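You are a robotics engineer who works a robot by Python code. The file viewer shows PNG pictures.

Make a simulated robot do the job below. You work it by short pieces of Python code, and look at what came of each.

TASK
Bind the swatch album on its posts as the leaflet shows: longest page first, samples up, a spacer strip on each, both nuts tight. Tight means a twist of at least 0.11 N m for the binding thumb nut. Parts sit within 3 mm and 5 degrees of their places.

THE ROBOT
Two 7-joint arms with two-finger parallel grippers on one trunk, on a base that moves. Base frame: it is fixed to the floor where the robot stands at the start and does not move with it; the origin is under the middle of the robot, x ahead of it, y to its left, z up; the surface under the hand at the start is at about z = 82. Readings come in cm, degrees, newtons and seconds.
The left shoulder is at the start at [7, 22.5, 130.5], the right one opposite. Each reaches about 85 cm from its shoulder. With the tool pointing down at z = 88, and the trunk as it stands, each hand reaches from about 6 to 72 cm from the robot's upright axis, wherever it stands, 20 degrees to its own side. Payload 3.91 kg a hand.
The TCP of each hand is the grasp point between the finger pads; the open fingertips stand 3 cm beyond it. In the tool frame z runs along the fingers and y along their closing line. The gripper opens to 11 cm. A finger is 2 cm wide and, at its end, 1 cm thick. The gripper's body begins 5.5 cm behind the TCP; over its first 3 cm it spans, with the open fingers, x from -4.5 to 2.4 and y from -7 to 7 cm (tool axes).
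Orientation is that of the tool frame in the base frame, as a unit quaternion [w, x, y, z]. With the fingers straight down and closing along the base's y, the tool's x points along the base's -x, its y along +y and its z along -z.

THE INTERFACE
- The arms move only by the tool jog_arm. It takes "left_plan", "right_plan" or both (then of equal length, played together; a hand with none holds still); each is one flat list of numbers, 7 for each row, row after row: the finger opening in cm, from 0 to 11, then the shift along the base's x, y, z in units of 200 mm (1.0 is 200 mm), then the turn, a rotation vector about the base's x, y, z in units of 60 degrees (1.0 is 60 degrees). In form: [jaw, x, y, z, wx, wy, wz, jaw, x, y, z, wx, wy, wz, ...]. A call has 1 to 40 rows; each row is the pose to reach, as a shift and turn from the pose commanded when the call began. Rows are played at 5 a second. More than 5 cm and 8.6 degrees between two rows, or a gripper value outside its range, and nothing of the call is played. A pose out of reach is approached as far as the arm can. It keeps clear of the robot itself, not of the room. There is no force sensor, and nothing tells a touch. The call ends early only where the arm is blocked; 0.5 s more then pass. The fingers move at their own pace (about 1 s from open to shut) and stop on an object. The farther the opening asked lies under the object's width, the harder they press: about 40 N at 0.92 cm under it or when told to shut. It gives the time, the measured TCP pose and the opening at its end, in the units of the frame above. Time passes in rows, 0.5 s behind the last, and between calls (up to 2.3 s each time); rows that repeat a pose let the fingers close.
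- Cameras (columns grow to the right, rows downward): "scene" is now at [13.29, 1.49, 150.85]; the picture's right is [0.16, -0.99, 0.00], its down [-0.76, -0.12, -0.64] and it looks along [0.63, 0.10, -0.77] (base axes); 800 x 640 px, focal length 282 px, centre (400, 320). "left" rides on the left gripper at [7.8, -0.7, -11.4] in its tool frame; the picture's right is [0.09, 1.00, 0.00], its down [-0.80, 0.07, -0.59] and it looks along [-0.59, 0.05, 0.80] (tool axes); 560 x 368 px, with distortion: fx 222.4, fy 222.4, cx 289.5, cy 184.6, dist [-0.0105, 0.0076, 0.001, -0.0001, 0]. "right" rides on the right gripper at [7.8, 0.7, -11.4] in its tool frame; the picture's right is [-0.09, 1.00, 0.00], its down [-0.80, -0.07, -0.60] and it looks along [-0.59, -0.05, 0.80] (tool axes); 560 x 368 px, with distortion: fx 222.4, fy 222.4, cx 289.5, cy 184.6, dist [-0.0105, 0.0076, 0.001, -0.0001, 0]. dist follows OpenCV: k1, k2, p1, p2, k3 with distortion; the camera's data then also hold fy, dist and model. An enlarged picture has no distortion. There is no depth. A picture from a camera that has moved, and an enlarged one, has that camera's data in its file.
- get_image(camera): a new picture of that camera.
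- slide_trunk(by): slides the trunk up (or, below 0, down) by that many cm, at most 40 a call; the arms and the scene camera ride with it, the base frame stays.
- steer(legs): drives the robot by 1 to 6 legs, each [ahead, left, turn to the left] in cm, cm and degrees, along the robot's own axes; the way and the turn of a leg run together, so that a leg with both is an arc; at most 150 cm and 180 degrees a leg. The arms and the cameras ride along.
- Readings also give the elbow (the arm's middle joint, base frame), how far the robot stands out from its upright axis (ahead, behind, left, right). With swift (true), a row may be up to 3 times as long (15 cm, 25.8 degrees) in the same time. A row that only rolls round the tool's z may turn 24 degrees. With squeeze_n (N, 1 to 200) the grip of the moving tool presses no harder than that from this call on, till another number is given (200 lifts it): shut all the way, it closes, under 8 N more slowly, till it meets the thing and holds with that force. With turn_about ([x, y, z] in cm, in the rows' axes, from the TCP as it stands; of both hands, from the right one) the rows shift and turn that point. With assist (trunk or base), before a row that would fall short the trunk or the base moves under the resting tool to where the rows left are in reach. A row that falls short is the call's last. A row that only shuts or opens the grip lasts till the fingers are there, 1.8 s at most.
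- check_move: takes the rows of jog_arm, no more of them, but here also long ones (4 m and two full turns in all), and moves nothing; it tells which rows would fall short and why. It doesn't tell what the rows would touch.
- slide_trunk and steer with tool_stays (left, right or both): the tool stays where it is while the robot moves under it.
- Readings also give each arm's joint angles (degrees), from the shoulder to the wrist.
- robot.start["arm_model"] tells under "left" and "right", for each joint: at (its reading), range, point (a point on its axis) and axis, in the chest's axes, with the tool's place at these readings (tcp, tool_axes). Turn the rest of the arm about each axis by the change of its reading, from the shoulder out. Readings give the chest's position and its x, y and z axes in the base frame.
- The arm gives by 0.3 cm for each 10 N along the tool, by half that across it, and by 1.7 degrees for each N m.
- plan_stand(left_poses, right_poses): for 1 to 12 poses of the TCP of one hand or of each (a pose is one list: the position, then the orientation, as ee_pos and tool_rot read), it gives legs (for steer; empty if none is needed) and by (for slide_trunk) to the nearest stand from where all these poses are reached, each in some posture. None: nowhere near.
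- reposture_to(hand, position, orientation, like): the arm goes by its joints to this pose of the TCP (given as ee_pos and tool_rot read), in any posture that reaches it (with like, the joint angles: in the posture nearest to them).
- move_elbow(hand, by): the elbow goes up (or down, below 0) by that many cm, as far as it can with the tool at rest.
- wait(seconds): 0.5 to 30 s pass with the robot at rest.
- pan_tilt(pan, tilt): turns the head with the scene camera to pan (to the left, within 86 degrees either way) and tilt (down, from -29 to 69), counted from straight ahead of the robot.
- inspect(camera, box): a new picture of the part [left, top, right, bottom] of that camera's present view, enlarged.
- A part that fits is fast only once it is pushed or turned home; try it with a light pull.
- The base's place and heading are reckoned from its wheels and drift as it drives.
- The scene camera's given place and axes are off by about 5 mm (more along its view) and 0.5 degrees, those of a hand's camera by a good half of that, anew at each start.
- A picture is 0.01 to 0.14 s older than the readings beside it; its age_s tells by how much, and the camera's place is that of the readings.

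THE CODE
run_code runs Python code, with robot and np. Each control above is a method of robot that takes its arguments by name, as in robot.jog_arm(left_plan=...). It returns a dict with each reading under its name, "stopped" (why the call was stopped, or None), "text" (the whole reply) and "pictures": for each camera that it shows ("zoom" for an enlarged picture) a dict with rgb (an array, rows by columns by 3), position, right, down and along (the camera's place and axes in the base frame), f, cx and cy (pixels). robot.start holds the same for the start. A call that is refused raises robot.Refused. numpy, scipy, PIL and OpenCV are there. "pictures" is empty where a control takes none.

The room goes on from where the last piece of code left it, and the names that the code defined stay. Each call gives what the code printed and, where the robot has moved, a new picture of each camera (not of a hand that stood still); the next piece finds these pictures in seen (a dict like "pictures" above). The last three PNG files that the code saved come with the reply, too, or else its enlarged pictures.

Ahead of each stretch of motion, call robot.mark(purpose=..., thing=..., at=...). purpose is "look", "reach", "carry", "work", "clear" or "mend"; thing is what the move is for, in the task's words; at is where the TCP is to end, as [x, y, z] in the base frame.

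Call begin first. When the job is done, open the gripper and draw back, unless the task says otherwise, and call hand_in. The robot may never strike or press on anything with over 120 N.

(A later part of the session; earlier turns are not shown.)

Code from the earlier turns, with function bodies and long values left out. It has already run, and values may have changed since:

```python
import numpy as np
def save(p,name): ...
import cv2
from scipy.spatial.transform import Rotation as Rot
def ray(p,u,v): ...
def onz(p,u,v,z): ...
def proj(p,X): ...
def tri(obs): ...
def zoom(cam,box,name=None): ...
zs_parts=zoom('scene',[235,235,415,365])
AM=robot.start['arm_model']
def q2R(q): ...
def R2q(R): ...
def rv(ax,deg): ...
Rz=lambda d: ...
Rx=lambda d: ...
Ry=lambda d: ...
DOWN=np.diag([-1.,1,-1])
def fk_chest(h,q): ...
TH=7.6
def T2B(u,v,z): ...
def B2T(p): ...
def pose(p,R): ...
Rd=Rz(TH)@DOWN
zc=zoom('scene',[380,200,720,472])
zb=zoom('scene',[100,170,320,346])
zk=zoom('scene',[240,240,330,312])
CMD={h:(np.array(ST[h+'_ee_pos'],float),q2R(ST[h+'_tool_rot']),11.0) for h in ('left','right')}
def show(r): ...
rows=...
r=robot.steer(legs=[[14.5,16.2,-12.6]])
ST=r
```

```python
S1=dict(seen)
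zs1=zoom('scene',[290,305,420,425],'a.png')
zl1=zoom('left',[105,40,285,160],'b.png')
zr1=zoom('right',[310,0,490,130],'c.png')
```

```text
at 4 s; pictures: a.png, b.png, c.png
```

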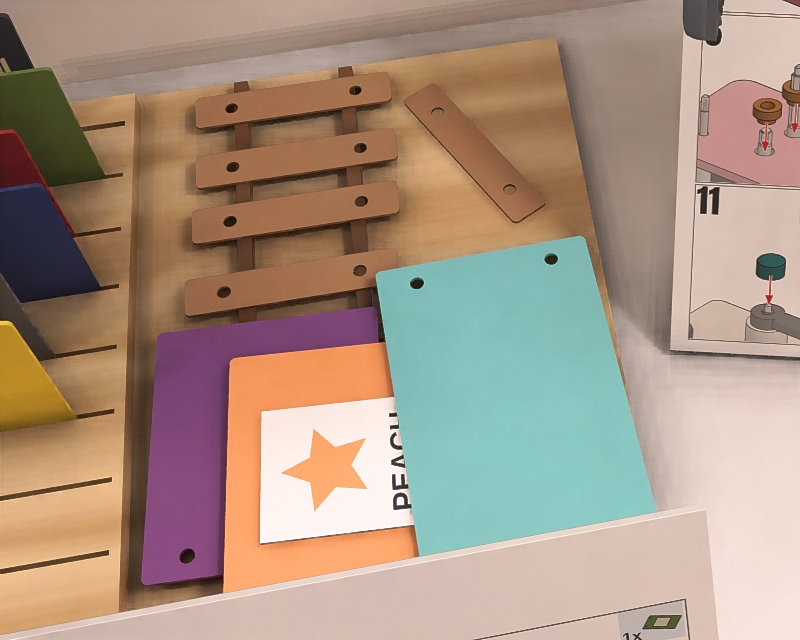

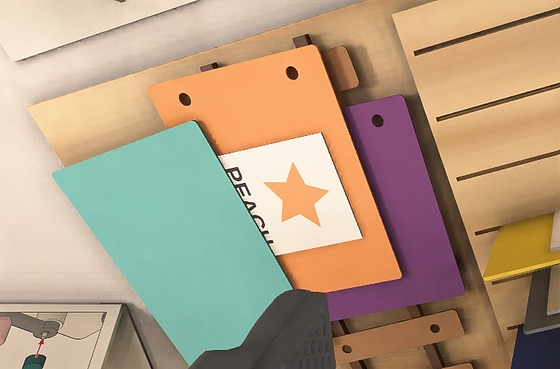

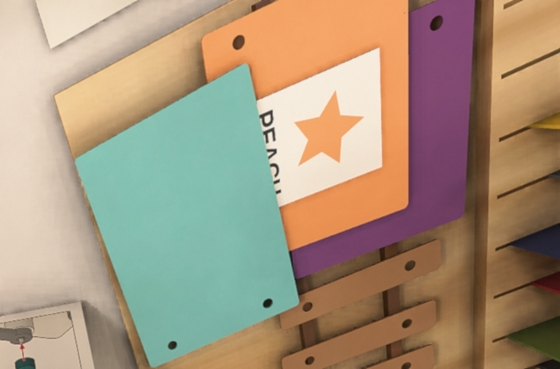

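```python
F={
'tealNR':[(zl1,51,174),(zr1,75,159)],
'tealNL':[(zl1,196,119),(zr1,248,62)],
'tealFL':[(zs1,375,271),(zr1,299,307)],
'tealFR':[(zs1,585,236),(zr1,153,368)],
'tealhL':[(zs1,417,283),(zr1,267,303)],
'tealhR':[(zs1,551,259),(zr1,172,345)],
'orNR':[(zl1,147,86),(zr1,201,36)],
'orhR':[(zl1,185,99),(zr1,238,42)],
'orFL':[(zs1,229,358),(zl1,402,280),(zr1,409,207)],
'smpNL':[(zs1,260,542),(zl1,321,132),(zr1,380,47)],
'smpFL':[(zs1,261,410),(zl1,362,238),(zr1,382,167)],
'puFL':[(zs1,158,334),(zl1,464,296),(zr1,466,217)],
'puNL':[(zs1,141,585),(zl1,403,93)],
'puh':[(zs1,187,555),(zl1,377,120),(zr1,436,23)],
's4L':[(zs1,224,292),(zl1,435,328),(zr1,410,265)],
's4R':[(zs1,360,270),(zl1,346,349),(zr1,307,307)],
's3L':[(zs1,230,221),(zr1,406,324)],
's3R':[(zs1,361,201),(zr1,309,360)],
'trayNR':[(zl1,27,106),(zr1,54,96)],
}
for n,o in F.items():
    X,e=tri(o);print(n,B2T(X),np.round(e,2))
zoom('left',[115,55,205,150],'a.png');zoom('scene',[340,340,410,410],'b.png');zoom('right',[320,20,400,125],'c.png')
```

```text
tealNR [59.63  2.51 84.16] [0.33 0.33]
tealNL [59.24 13.46 84.47] [0.34 0.34]
tealFL [76.41 14.44 83.11] [0.12 0.12]
tealFR [76.41  3.21 83.14] [0.14 0.14]
tealhL [75.06 12.31 83.29] [0.05 0.05]
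tealhR [75.45  5.16 82.8 ] [0.04 0.04]
orNR [56.89 11.38 83.9 ] [0.32 0.32]
orhR [58.1  13.24 84.06] [0.32 0.32]
orFL [71.69 21.57 84.79] [0.23 0.16 0.29]
smpNL [61.82 20.54 84.68] [0.1  0.29 0.33]
smpFL [68.41 20.15 84.81] [0.17 0.27 0.33]
puFL [74.09 25.15 84.38] [0.25 0.17 0.35]
puNL [60.96 26.06 84.25] [0.06 0.06]
puh [62.17 23.92 83.99] [0.14 0.28 0.33]
s4L [76.22 21.97 83.7 ] [0.17 0.21 0.3 ]
s4R [76.07 14.91 83.86] [0.19 0.25 0.33]
s3L [81.68 22.   82.37] [0.12 0.12]
s3R [81.56 14.84 82.36] [0.07 0.07]
trayNR [55.96  2.64 82.51] [0.4 0.4]
at 4 s; pictures: a.png, b.png, c.png
```

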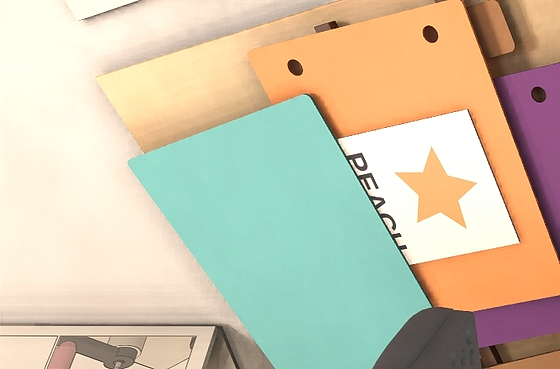

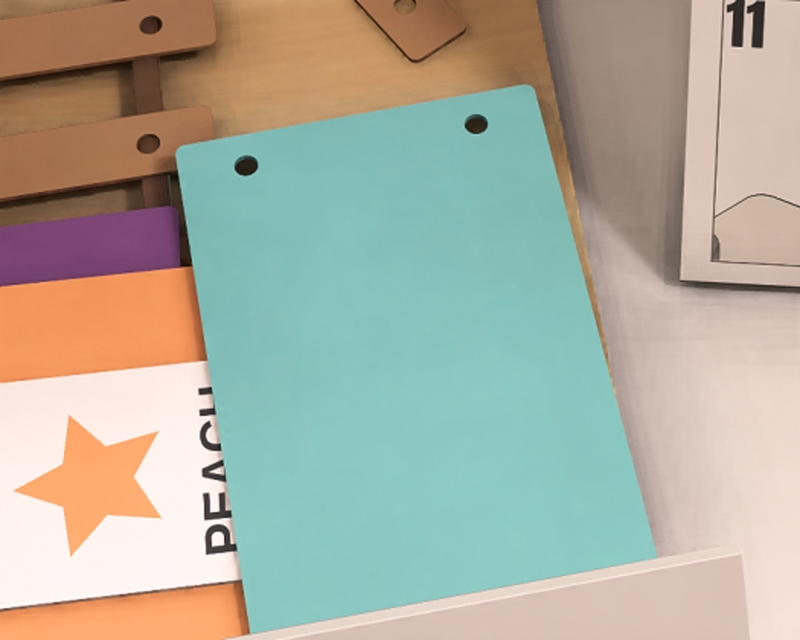

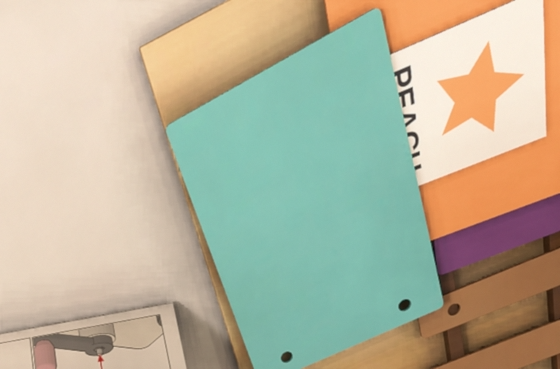

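```python
zoom('left',[150,125,240,205],'a.png');zoom('scene',[400,250,520,335],'b.png');zoom('scene',[205,300,305,400],'c.png')
```

```text
at 4 s; pictures: a.png, b.png, c.png
```

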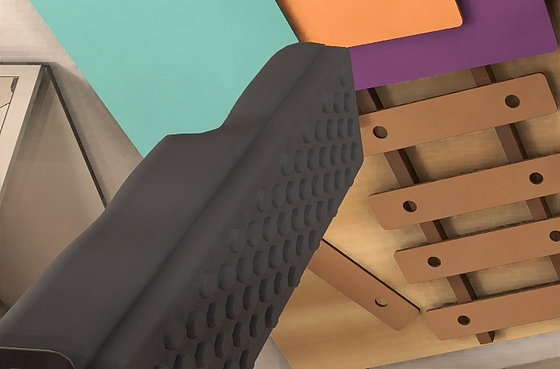

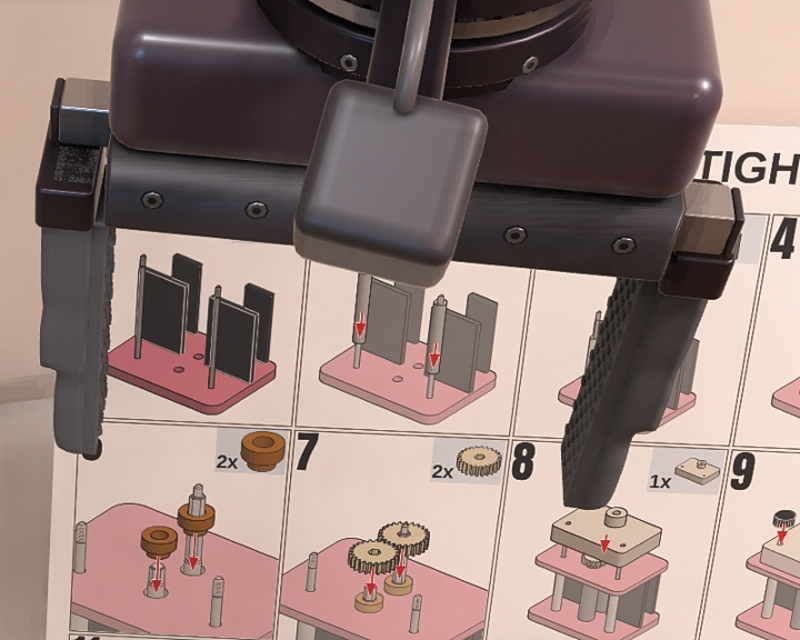

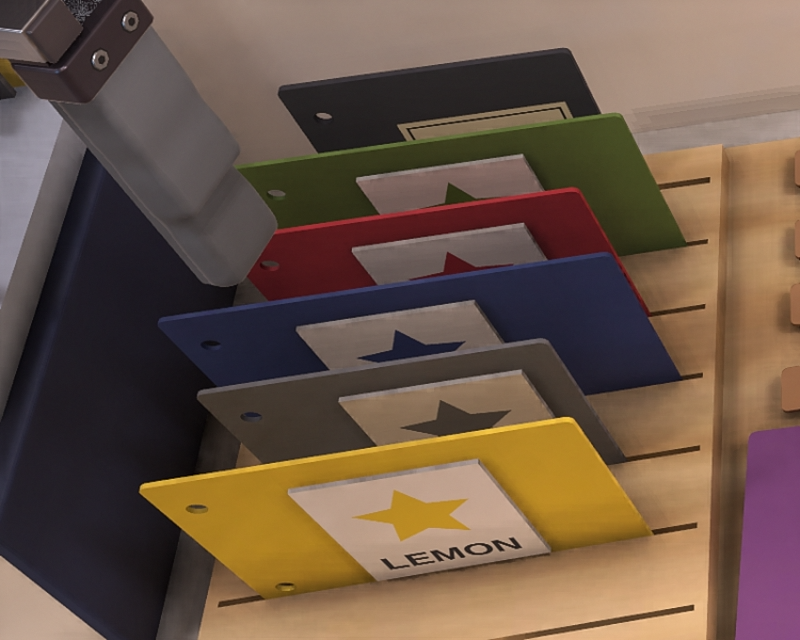

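```python
from scipy.optimize import least_squares
from scipy.spatial.transform import Slerp
RT=Rz(TH)
def poseT(r,h): return B2T(r[h+'_ee_pos']),RT.T@q2R(r[h+'_tool_rot'])
def axesR(z,x):
    z=np.array(z,float);z/=np.linalg.norm(z);x=np.array(x,float);x=x-z*(x@z);x/=np.linalg.norm(x)
    return np.stack([x,np.cross(z,x),z],1)
def dn(ang): return axesR([0,0,-1],[np.cos(np.radians(ang)),np.sin(np.radians(ang)),0])  # tool down, camera side at table angle ang
def chestT(r=None):
    r=r or ST
    return B2T(r['chest position']),RT.T@np.array(r['chest axes']).T
def fkT(h,q,dz=0):
    c,C=chestT();c=c+[0,0,dz];p,R,pts,ax=fk_chest(h,q); return c+C@p,C@R,c+pts@C.T,ax@C.T
for h in ('left','right'):
    p,R,pts,ax=fkT(h,ST[h+'_joint angles']);print(h,p,poseT(ST,h)[0],pts[1],pts[3],B2T(ST[h+'_elbow']))
def ik(h,p,R,q0,wq=0.002,dz=0,qref=None):
    rg=np.array(AM[h]['range']);qref=np.array(q0 if qref is None else qref,float)
    def f(q):
        P,Q,_,_=fkT(h,q,dz); return np.r_[P-p,Rot.from_matrix(Q@R.T).as_rotvec()*30,wq*(q-qref)]
    s=least_squares(f,np.clip(q0,rg[:,0]+.1,rg[:,1]-.1),bounds=(rg[:,0],rg[:,1]),max_nfev=60)
    return s.x,np.linalg.norm(s.fun[:6])
def iks(h,p,R,n=25,dz=0,seed=0):
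    rg=np.array(AM[h]['range']);g=np.random.default_rng(seed);out=[]
    for i in range(n):
        q,e=ik(h,np.array(p,float),R,g.uniform(rg[:,0],rg[:,1]),wq=0.0005,dz=dz)
        if e<0.1: out.append((q,fkT(h,q,dz)[2][3],min((q-rg[:,0]).min(),(rg[:,1]-q).min())))
    return sorted(out,key=lambda a:-a[1][2])
def rowsfor(h,poses,start=None):
    p0,R0=start if start is not None else CMD[h][:2]
    out=[]
    for p,R,w in poses:
        out+=[float(np.clip(w,0,11))]+list(RT@(np.array(p)-p0)/20)+list(np.degrees(RT@Rot.from_matrix(R@R0.T).as_rotvec())/60)
    return [float(a) for a in out]
CMD={h:(*poseT(ST,h),11.0) for h in ('left','right')}
print(CMD)
for ang in (270,90):
    r=robot.check_move(left_plan=rowsfor('left',[([70,37,108],dn(160+(ang-160)/2),3),([77,37,104],dn(ang),3),([77,37,95],dn(ang),3)])); print(r)
```

```text
left [ 63.67  35.43 117.86] [ 64.19  35.4  117.75] [ 33.04  31.03 130.34] [ 40.03  52.61 150.07] [ 39.59  52.4  150.12]
right [ 58.81  -4.93 119.29] [ 59.39  -4.77 119.35] [ 17.4  -11.16 130.37] [ 32.15 -18.33 155.57] [ 31.98 -18.53 155.72]
{'left': (array([ 64.19,  35.4 , 117.75]), array([[-0.94,  0.35, -0.  ],
       [ 0.35,  0.94, -0.  ],
       [ 0.  , -0.  , -1.  ]]), 11.0), 'right': (array([ 59.39,  -4.77, 119.35]), array([[-0.94,  0.35, -0.01],
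       [ 0.35,  0.94, -0.  ],
       [ 0.01, -0.  , -1.  ]]), 11.0)}
{'stopped': None, 'text': 'left hand would fall short: row 1, 2, 3 (row 1: joint 5, 7 at its end (1 is at the shoulder); short by 0.6 cm and 3.0 degrees; another posture of the arm reaches the last pose; with assist the robot looks for a place from which the rows are in reach)', 'left hand would fall short': 'row 1, 2, 3 (row 1: joint 5, 7 at its end (1 is at the shoulder); short by 0.6 cm and 3.0 degrees; another posture of the arm reaches the last pose; with assist the robot looks for a place from which the rows are in reach)', 'pictures': {}}
{'stopped': None, 'text': 'every row is in reach', 'every row is in reach': '', 'pictures': {}}
at 4 s; pictures: scene
```

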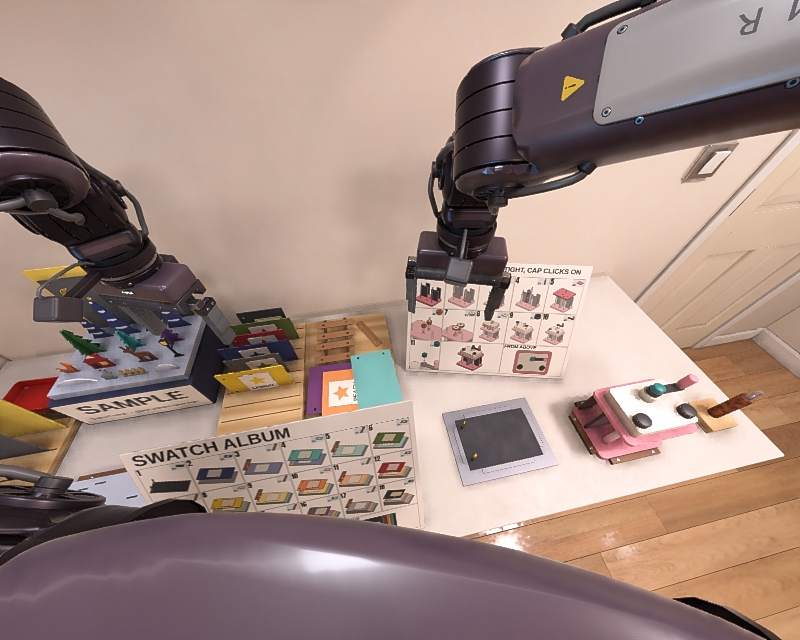

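```python
def rep(h,name,p,R,dz=0,k=4):
    s=iks(h,p,R,n=14,dz=dz);print(h,name,len(s))
    for q,e,m in (s[:k] if len(s)<=k else [s[i] for i in np.linspace(0,len(s)-1,k).astype(int)]): print('    ',np.round(q),'elb',np.round(e),'margin',round(m))
rep('left','rack blue cam+v',[77,37,95],dn(90))
rep('left','rack black cam+v',[88.4,37,95],dn(90))
rep('left','spacer far cam+v',[88.4,18.3,86],dn(90))
rep('left','base spacer cam+u',[47.5,-9.6,88],dn(0))
rep('left','base spacer cam-u',[47.5,-9.6,88],dn(180))
rep('left','handover',[68,-2,118],dn(90))
rep('right','handover cam up',[65,-2,111],axesR([1,0,0],[0,0,1]))
rep('right','handover cam down',[65,-2,111],axesR([1,0,0],[0,0,-1]))
rep('right','place cam+u',[47.5,-16,87],dn(0))
rep('right','place cam-u',[47.5,-16,87],dn(180))
```

```text
left rack blue cam+v 8
     [-51. 146.  -6.  96. -17.  26.  72.] elb [ 58.  40. 144.] margin 1
     [-56. 126.  19.  92. -47.  18.  54.] elb [ 56.  48. 139.] margin 10
     [ 78.  70. -91.  86. -78.  -3.  36.] elb [ 54.  53. 128.] margin 6
     [  19.    2.   37.   95.  -25. -113.  -83.] elb [ 44.  29. 103.] margin 2
left rack black cam+v 6
     [ 86.   7. 106.  43.  76.   9. 149.] elb [ 63.  26. 128.] margin 8
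     [ 79.  45. -87.  39. -81.  -1.  14.] elb [ 61.  42. 126.] margin 3
     [  53.   18.    4.   36.   84.  -98. -170.] elb [ 59.  31. 115.] margin 0
     [  36.   17.   15.   63.   21. -103. -113.] elb [ 53.  34. 108.] margin 12
left spacer far cam+v 8
     [ 85.   0. 147.  36.  44.  38. 144.] elb [ 61.  22. 126.] margin 0
     [  79.   13. -130.   25.  -58.   32.   46.] elb [ 62.  26. 123.] margin 17
     [  69.    1.   46.    3.   64.  -43. -145.] elb [ 60.  23. 121.] margin 1
     [ 42.   3.   5.  45.  21. -86. -96.] elb [ 54.  25. 109.] margin 26
left base spacer cam+u 4
     [ 64.  -5. -93.  78. -84. -25.  13.] elb [ 56.  17. 117.] margin 0
     [  15.   -7.  -64.   88.   48. -105. -143.] elb [ 39.  23. 102.] margin 10
     [   5.  -11.  -43.   91.  -21. -103.  -95.] elb [ 34.  23. 101.] margin 12
     [  10.   -7.  -55.   91.   19. -103. -123.] elb [ 37.  24. 101.] margin 12
left base spacer cam-u 3
     [  75.   -7. -105.   81.  -74.  -13. -161.] elb [ 58.  16. 122.] margin 10
     [  75.   -7. -105.   81.  -75.  -13. -161.] elb [ 58.  16. 122.] margin 9
     [   9.   -7.  -54.   91.   16. -103.   60.] elb [ 37.  24. 101.] margin 12
left handover 2
     [ 146.   -3. -147.   92.  -28.   55.  117.] elb [ 49.  22. 154.] margin 0
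     [ 121.   11. -108.   80.  -84.   31.   86.] elb [ 59.  26. 145.] margin 0
right handover cam up 9
     [ 116.   -1. -141.  122.  -25.  -90.   -9.] elb [ 44. -19. 142.] margin 6
     [  30.   29.  -82.  119.   59.  -31. -167.] elb [ 26. -28. 107.] margin 5
     [  18.   26.  -70.  120.   50.  -27. -172.] elb [ 22. -25. 104.] margin 0
     [-19.  -6. -33. 122.  10. -16. 162.] elb [ 11.  -4. 102.] margin 10
right handover cam down 7
     [ 103.    3. -128.  117.  -73.  -94. -158.] elb [ 45. -21. 136.] margin 11
     [  99.    4. -124.  116.  -84.  -97. -152.] elb [ 45. -22. 134.] margin 0
     [ 44.  30. -97. 118.  68. -37.  19.] elb [ 30. -30. 111.] margin 16
     [ -3.  13. -48. 121.  31. -20.  -5.] elb [ 15. -16. 101.] margin 23
right place cam+u 4
     [  83.   42. -117.  111.  -62.  -15.  -44.] elb [ 33. -37. 127.] margin 22
     [ 69.  45. -98. 110. -72. -22. -49.] elb [ 30. -37. 122.] margin 12
     [ 51.  45. -76. 108. -83. -30. -53.] elb [ 27. -36. 116.] margin 1
     [ 50.  45. -75. 108. -84. -31. -53.] elb [ 27. -36. 116.] margin 0
right place cam-u 3
     [ 105.   25. -147.  114.  -38.   -5.  149.] elb [ 39. -31. 136.] margin 0
     [ 53.  45. -80. 108. -81. -29. 128.] elb [ 28. -36. 117.] margin 3
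     [ 49.  45. -74. 107. -84. -31. 127.] elb [ 27. -36. 116.] margin 0
at 4 s; pictures: none, as the robot has not moved
```

```python
def ik3(h,p,R,j3,dz=0,j7s=(-120,0,120)):
    rg=np.array(AM[h]['range']);best=None
    idx=[0,1,3,4,5,6]
    for j7 in j7s:
        def f(x):
            q=np.insert(x,2,j3);P,Q,_,_=fkT(h,q,dz); return np.r_[P-p,Rot.from_matrix(Q@R.T).as_rotvec()*30]
        s=least_squares(f,[100,15,80,-45,10,j7],bounds=(rg[idx,0],rg[idx,1]),max_nfev=40)
        e=np.linalg.norm(s.fun)
        if best is None or e<best[1]: best=(np.insert(s.x,2,j3),e)
        if e<0.05: break
    return best
def scan(h,name,p,R,dz=0,js=(-100,-120,-140)):
    print(h,name,'dz',dz)
    for j3 in js:
        q,e=ik3(h,np.array(p,float),R,j3,dz)
        print('    ',np.round(q),'elb',np.round(fkT(h,q,dz)[2][3]),'err %.1f'%e)
for dz in (0,5):
    scan('left','rack blue',[77,37,95],dn(90),dz)
    scan('left','rack yellow',[70,37,95],dn(90),dz)
    scan('left','far spacer',[88.4,18.3,86],dn(90),dz)
    scan('left','near spacer',[58.5,18.3,86],dn(90),dz)
    scan('left','base',[47.5,-9.6,87],dn(0),dz)
    scan('left','handover',[68,2,115],dn(90),dz)
    scan('right','handover',[65,2,108],axesR([1,0,0],[0,0,1]),dz)
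    scan('right','place',[47.5,-16,87],dn(0),dz)
```

```text
left rack blue dz 0
     [  85.   69. -100.   87.  -75.   -1.   38.] elb [ 54.  52. 129.] err 0.0
     [ 100.   68. -120.   88.  -69.    4.   41.] elb [ 55.  52. 132.] err 0.0
     [ 113.   63. -140.   90.  -61.   10.   45.] elb [ 55.  51. 135.] err 0.0
left rack yellow dz 0
     [  84.   80. -100.  104.  -75.   -5.   45.] elb [ 50.  56. 129.] err 0.0
     [ 101.   78. -120.  105.  -71.   -3.   46.] elb [ 50.  56. 131.] err 0.0
     [ 118.   75. -140.  106.  -66.    0.   48.] elb [ 51.  55. 133.] err 0.0
left far spacer dz 0
     [  73.   10. -100.    9.  -70.   10.   23.] elb [ 61.  24. 121.] err 0.6
     [  75.    9. -120.   13.  -65.   27.   34.] elb [ 61.  24. 121.] err 0.1
     [  83.   14. -140.   33.  -49.   36.   56.] elb [ 62.  27. 125.] err 0.0
left near spacer dz 0
     [  67.   51. -100.  112.  -69.  -23.   78.] elb [ 58.  45. 122.] err 0.0
     [  83.   47. -120.  114.  -59.  -18.   83.] elb [ 60.  43. 127.] err 0.0
     [  98.   38. -140.  115.  -46.  -11.   90.] elb [ 62.  39. 132.] err 0.0
left base dz 0
     [  69.   -6. -100.   79.  -78.  -19.   15.] elb [ 57.  17. 119.] err 0.0
     [  86.  -13. -120.   83.  -61.   -0.   27.] elb [ 57.  13. 127.] err 0.0
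     [ 104.  -23. -140.   90.  -33.   13.   44.] elb [ 54.  10. 135.] err 1.5
left handover dz 0
     [ 112.   25. -100.   93.  -84.   19.   89.] elb [ 61.  32. 140.] err 2.3
     [ 127.   17. -120.   93.  -71.   34.   92.] elb [ 58.  29. 147.] err 0.0
     [ 141.    8. -140.   97.  -44.   45.  106.] elb [ 53.  27. 152.] err 0.0
right handover dz 0
     [  42.   21. -100.  110.   73.  -35. -163.] elb [ 32. -26. 109.] err 0.0
     [  88.    1. -120.  109.  -84. -102.   22.] elb [ 46. -20. 128.] err 0.1
     [ 108.   -5. -140.  116.  -16.  -93.  -20.] elb [ 46. -17. 138.] err 0.0
right place dz 0
     [  70.   45. -100.  110.  -71.  -21.  -48.] elb [ 30. -37. 122.] err 0.0
     [  86.   41. -120.  111.  -60.  -14.  -43.] elb [ 33. -37. 128.] err 0.0
     [ 100.   30. -140.  113.  -45.   -7.  -35.] elb [ 37. -33. 134.] err 0.0
left rack blue dz 5
     [  78.   67. -100.   82.  -68.   -2.   36.] elb [ 55.  52. 132.] err 0.0
     [  92.   65. -120.   84.  -62.    4.   40.] elb [ 56.  51. 135.] err 0.0
     [ 105.   60. -140.   86.  -53.   10.   46.] elb [ 57.  49. 138.] err 0.0
left rack yellow dz 5
     [  76.   77. -100.  100.  -67.   -7.   43.] elb [ 51.  55. 133.] err 0.0
     [  92.   75. -120.  101.  -63.   -4.   45.] elb [ 52.  55. 135.] err 0.0
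     [ 108.   71. -140.  102.  -57.   -1.   48.] elb [ 53.  54. 137.] err 0.0
left far spacer dz 5
     [  68.   10. -100.    9.  -64.    9.   24.] elb [ 60.  25. 124.] err 1.9
     [  70.    9. -120.   12.  -59.   25.   36.] elb [ 60.  24. 124.] err 1.4
     [  70.    7. -140.   13.  -48.   41.   52.] elb [ 60.  24. 124.] err 0.6
left near spacer dz 5
     [  60.   49. -100.  105.  -62.  -27.   71.] elb [ 58.  45. 124.] err 0.0
     [  76.   44. -120.  106.  -53.  -20.   78.] elb [ 60.  42. 129.] err 0.0
     [  90.   35. -140.  107.  -41.  -14.   87.] elb [ 62.  37. 134.] err 0.0
left base dz 5
     [  61.   -6. -100.   71.  -74.  -25.    7.] elb [ 55.  17. 121.] err 0.0
     [  76.  -13. -120.   75.  -61.   -6.   20.] elb [ 56.  14. 128.] err 0.0
     [  92.  -23. -140.   81.  -39.    9.   38.] elb [ 54.  10. 135.] err 0.6
left handover dz 5
     [ 105.   23. -100.   91.  -84.   14.   88.] elb [ 62.  31. 142.] err 1.0
     [ 120.   18. -120.   93.  -68.   27.   94.] elb [ 60.  29. 149.] err 0.0
     [ 134.    8. -140.   98.  -43.   38.  106.] elb [ 55.  26. 155.] err 0.0
right handover dz 5
     [  37.   21. -100.  103.   71.  -29. -158.] elb [ 30. -25. 112.] err 0.0
     [  54.   16. -120.  100.   84.  -41. -150.] elb [ 37. -25. 117.] err 0.1
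     [  98.   -9. -140.  107.  -40.  -96.    1.] elb [ 47. -16. 138.] err 0.0
right place dz 5
     [  63.   43. -100.  102.  -65.  -25.  -55.] elb [ 30. -36. 124.] err 0.0
     [  78.   38. -120.  104.  -55.  -18.  -48.] elb [ 34. -36. 129.] err 0.0
     [  92.   28. -140.  106.  -42.  -10.  -38.] elb [ 38. -33. 135.] err 0.0
at 4 s; pictures: none, as the robot has not moved
```

```python
# page frame: a = toward the holes, b = toward the top edge (far side when bound), n = sample normal
def pageR(psi,phi):
    R=Rz(psi)@Ry(phi)
    return R@np.array([0,1.,0]),R@np.array([0,0,1.]),R@np.array([-1.,0,0])
for psi,phi in [(0,30),(45,45),(70,45),(90,45),(70,60)]:
    a,b,n=pageR(psi,phi);c=np.array([62,-2,108.])
    print('=====',psi,phi,a,b,n)
    scan('left','h',c+b*(3.8+3),axesR(-b,a),js=(-110,-135))
    scan('right','h',c+n*3,axesR(-n,b),js=(-110,-135))
```

```text
===== 0 30 [0. 1. 0.] [0.5  0.   0.87] [-0.87  0.    0.5 ]
left h dz 0
     [ 110.   12. -110.   72.  -84.   52.   78.] elb [ 61.  26. 140.] err 2.8
     [ 122.    2. -135.   71.  -60.   74.   88.] elb [ 57.  22. 145.] err 0.0
right h dz 0
     [ 103.   20. -110.  132.  -69.  -61.   -2.] elb [ 41. -29. 136.] err 0.0
     [ 142.  -14. -135.  134.  -44.  -46.   31.] elb [ 38.  -9. 152.] err 0.0
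===== 45 45 [-0.71  0.71  0.  ] [0.5  0.5  0.71] [-0.5  -0.5   0.71]
left h dz 0
     [ 107.   41. -110.   94.  -50.   50.  134.] elb [ 61.  40. 137.] err 0.0
     [ 123.   35. -135.   97.  -20.   56.  151.] elb [ 59.  38. 143.] err 0.0
right h dz 0
     [ 105.   48. -110.  124.  -33.   -4.  -81.] elb [ 30. -38. 135.] err 0.0
     [ 126.   39. -135.  125.  -14.   -1.  -73.] elb [ 31. -35. 143.] err 0.0
===== 70 45 [-0.94  0.34  0.  ] [0.24 0.66 0.71] [-0.24 -0.66  0.71]
left h dz 0
     [ 109.   55. -110.  114.  -39.   28.  162.] elb [ 58.  47. 136.] err 0.0
     [ 127.   49. -135.  115.  -20.   31.  170.] elb [ 57.  45. 142.] err 0.0
right h dz 0
     [ 104.   45. -110.  111.  -34.   22. -105.] elb [ 31. -38. 135.] err 0.0
     [ 122.   37. -135.  112.  -12.   25.  -94.] elb [ 32. -35. 142.] err 0.0
===== 90 45 [-1.  0.  0.] [0.   0.71 0.71] [-0.   -0.71  0.71]
left h dz 0
     [ 113.   58. -110.  128.  -39.    6. -172.] elb [ 57.  48. 136.] err 2.3
     [ 131.   53. -135.  128.  -22.   10. -172.] elb [ 55.  47. 142.] err 0.6
right h dz 0
     [ 104.   37. -110.   98.  -40.   40. -124.] elb [ 35. -35. 136.] err 0.0
     [ 120.   30. -135.  100.  -11.   45. -108.] elb [ 35. -32. 142.] err 0.0
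===== 70 60 [-0.94  0.34  0.  ] [0.3  0.81 0.5 ] [-0.17 -0.47  0.87]
left h dz 0
     [  99.   63. -110.  113.  -25.   33.  156.] elb [ 56.  50. 132.] err 0.0
     [ 117.   57. -135.  114.   -8.   35.  163.] elb [ 57.  48. 137.] err 0.0
right h dz 0
     [ 111.   35. -110.  108.  -47.   21.  -99.] elb [ 35. -34. 139.] err 0.0
     [ 130.   25. -135.  110.  -21.   27.  -86.] elb [ 34. -30. 147.] err 0.0
at 4 s; pictures: none, as the robot has not moved
```

```python
a,b,n=pageR(35,45);HC=np.array([62,-2,108.])
seq=[([77,37,104],dn(90),3),([77,37,95],dn(90),3),([77,37,110],dn(90),3),(HC+b*6.8,axesR(-b,a),3),([76,18,100],dn(90),3),([76,18,86],dn(90),3),([70,10,100],dn(70),3),([47.5,-9.6,100],dn(0),3),([47.5,-9.6,87],dn(0),3)]
print(robot.check_move(left_plan=rowsfor('left',seq))['text'])
seq=[([55,-10,115],dn(100),8),(HC+n*8,axesR(-n,b),8),(HC+n*3,axesR(-n,b),8),([47.5,-16,100],dn(0),8),([47.5,-16,86],dn(0),8),([47.5,-30,112],dn(0),8)]
print(robot.check_move(right_plan=rowsfor('right',seq))['text'])
q0=np.array(ST['left_joint angles']);q1,e=ik3('left',np.array([77,37,108.]),dn(90),-125);print(q1,e)
for s_ in np.linspace(0,1,9):
    p,R,pts,_=fkT('left',q0+(q1-q0)*s_);print(p,R[:,2],pts[3])
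zs2=zoom('scene',[435,390,565,494],'a.png');zr3=zoom('right',[130,0,290,105],'b.png');zl3=zoom('left',[0,10,110,110],'c.png')
```

```text
left hand would fall short: row 4, 5, 6, 7, 8, 9 (row 4: joint 1, 2 at its end (1 is at the shoulder); short by 2.4 cm and 4.0 degrees; another posture of the arm reaches the last pose; with assist the robot looks for a place from which the rows are in reach)
every row is in reach
[ 122.18   68.59 -125.     92.36  -84.     10.95   41.26] 0.7470157296471699
[ 63.67  35.43 117.86] [-0. -0. -1.] [ 40.03  52.61 150.07]
[ 65.25  39.18 117.14] [ 0.05 -0.14 -0.99] [ 37.74  56.39 145.78]
[ 66.32  41.02 114.72] [ 0.07 -0.26 -0.96] [ 37.16  58.89 140.86]
[ 67.4   40.73 111.5 ] [ 0.06 -0.35 -0.94] [ 38.31  60.04 136.18]
[ 68.65  38.82 108.4 ] [ 0.02 -0.4  -0.92] [ 40.9   59.96 132.54]
[ 70.11  36.34 106.09] [-0.02 -0.4  -0.92] [ 44.37  58.87 130.54]
[ 71.89  34.54 104.91] [-0.05 -0.33 -0.94] [ 48.03  57.08 130.5 ]
[ 74.25  34.47 105.19] [-0.05 -0.2  -0.98] [ 51.13  54.95 132.42]
[ 77.24  36.78 107.5 ] [ 0.01 -0.01 -1.  ] [ 53.01  52.78 135.98]
at 4 s; pictures: scene, a.png, b.png, c.png
```

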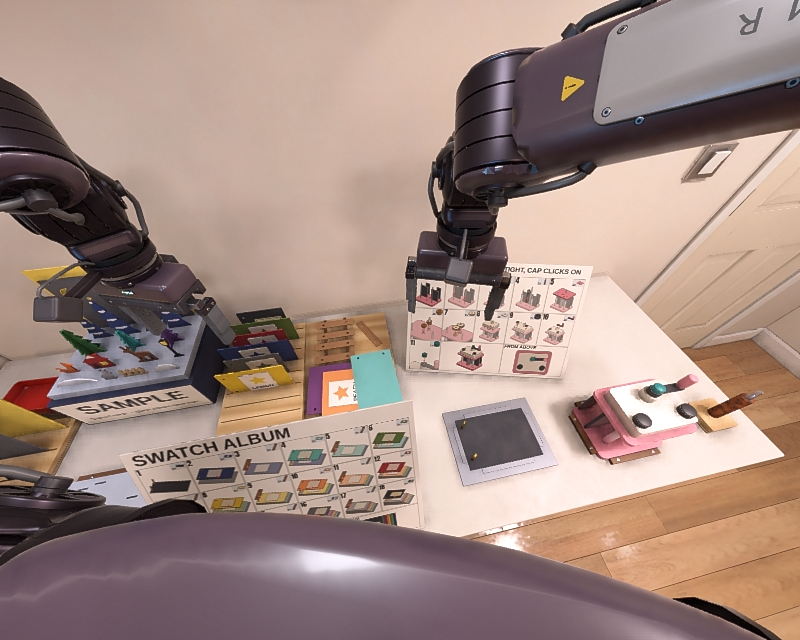

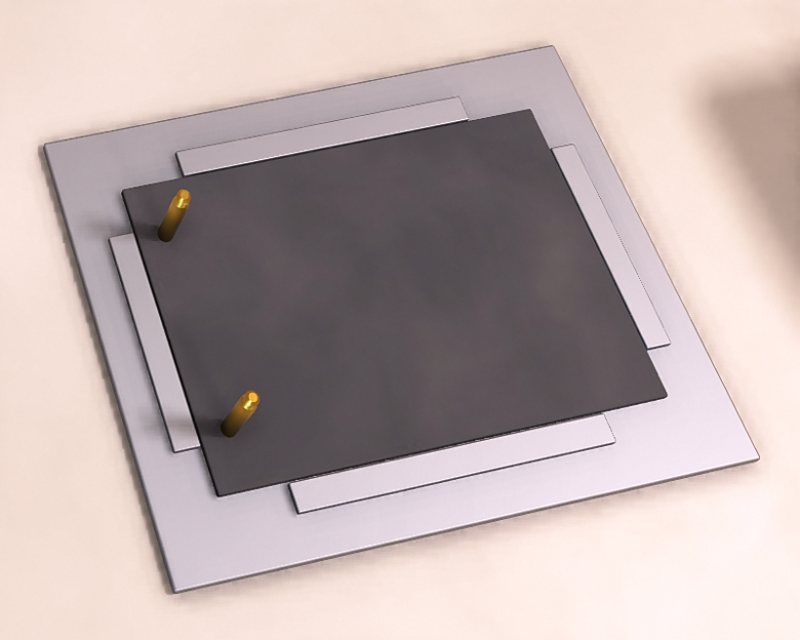

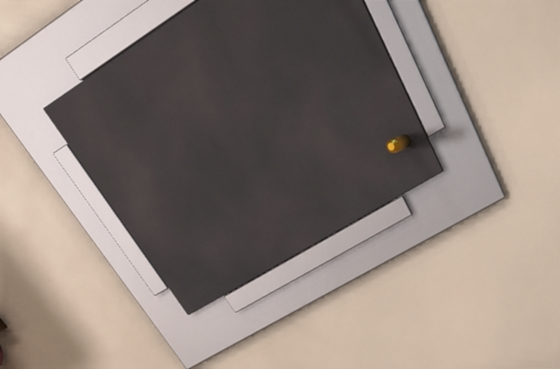

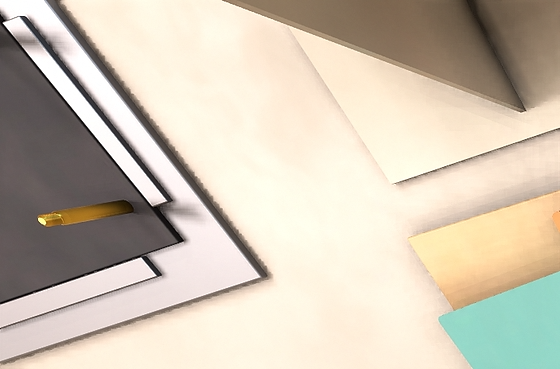

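```python
import time
SZ={'scene':(800,640),'left':(560,368),'right':(560,368)}
def mosaic(cam,box,sc=4):
    W,H=SZ[cam];tw,th=W/sc,H/sc;tiles=[]
    x0,y0,x1,y1=box
    nx=int(np.ceil((x1-x0)/(tw-4)));ny=int(np.ceil((y1-y0)/(th-4)))
    for j in range(ny):
        for i in range(nx):
            l=min(max(0,x0+i*(tw-4)),W-tw);t=min(max(0,y0+j*(th-4)),H-th)
            tiles.append(robot.inspect(camera=cam,box=[int(l),int(t),int(l+tw),int(t+th)])['pictures']['zoom'])
    f=tiles[0]['f'];cx=max(t['cx'] for t in tiles);cy=max(t['cy'] for t in tiles)
    Wm=int(cx-min(t['cx'] for t in tiles)+W);Hm=int(cy-min(t['cy'] for t in tiles)+H)
    im=np.zeros((Hm,Wm,3),np.uint8)
    for t in tiles:
        s=f/t['f'];M=np.array([[s,0,cx-s*t['cx']],[0,s,cy-s*t['cy']]])
        w=cv2.warpAffine(np.asarray(t['rgb']),M,(Wm,Hm),flags=cv2.INTER_LINEAR,borderMode=cv2.BORDER_REPLICATE)
        m=cv2.warpAffine(np.ones((H,W),np.uint8),M,(Wm,Hm),flags=cv2.INTER_NEAREST)>0
        im[m]=w[m]
    p={k:v for k,v in tiles[0].items() if k!='rgb'};p.update(rgb=im,cx=cx,cy=cy,cam=cam);return p
t0=time.time()
M_s1=mosaic('scene',[200,295,570,500],4);save(M_s1,'a.png')
M_l1=mosaic('left',[0,0,400,215],4);save(M_l1,'b.png')
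M_r1=mosaic('right',[120,0,520,170],4);save(M_r1,'c.png')
print(time.time()-t0,M_s1['rgb'].shape,M_l1['rgb'].shape,M_r1['rgb'].shape)
```

```text
11.202009439468384 (1264, 1584, 3) (1070, 1644, 3) (720, 1646, 3)
at 4 s; pictures: a.png, b.png, c.png
```

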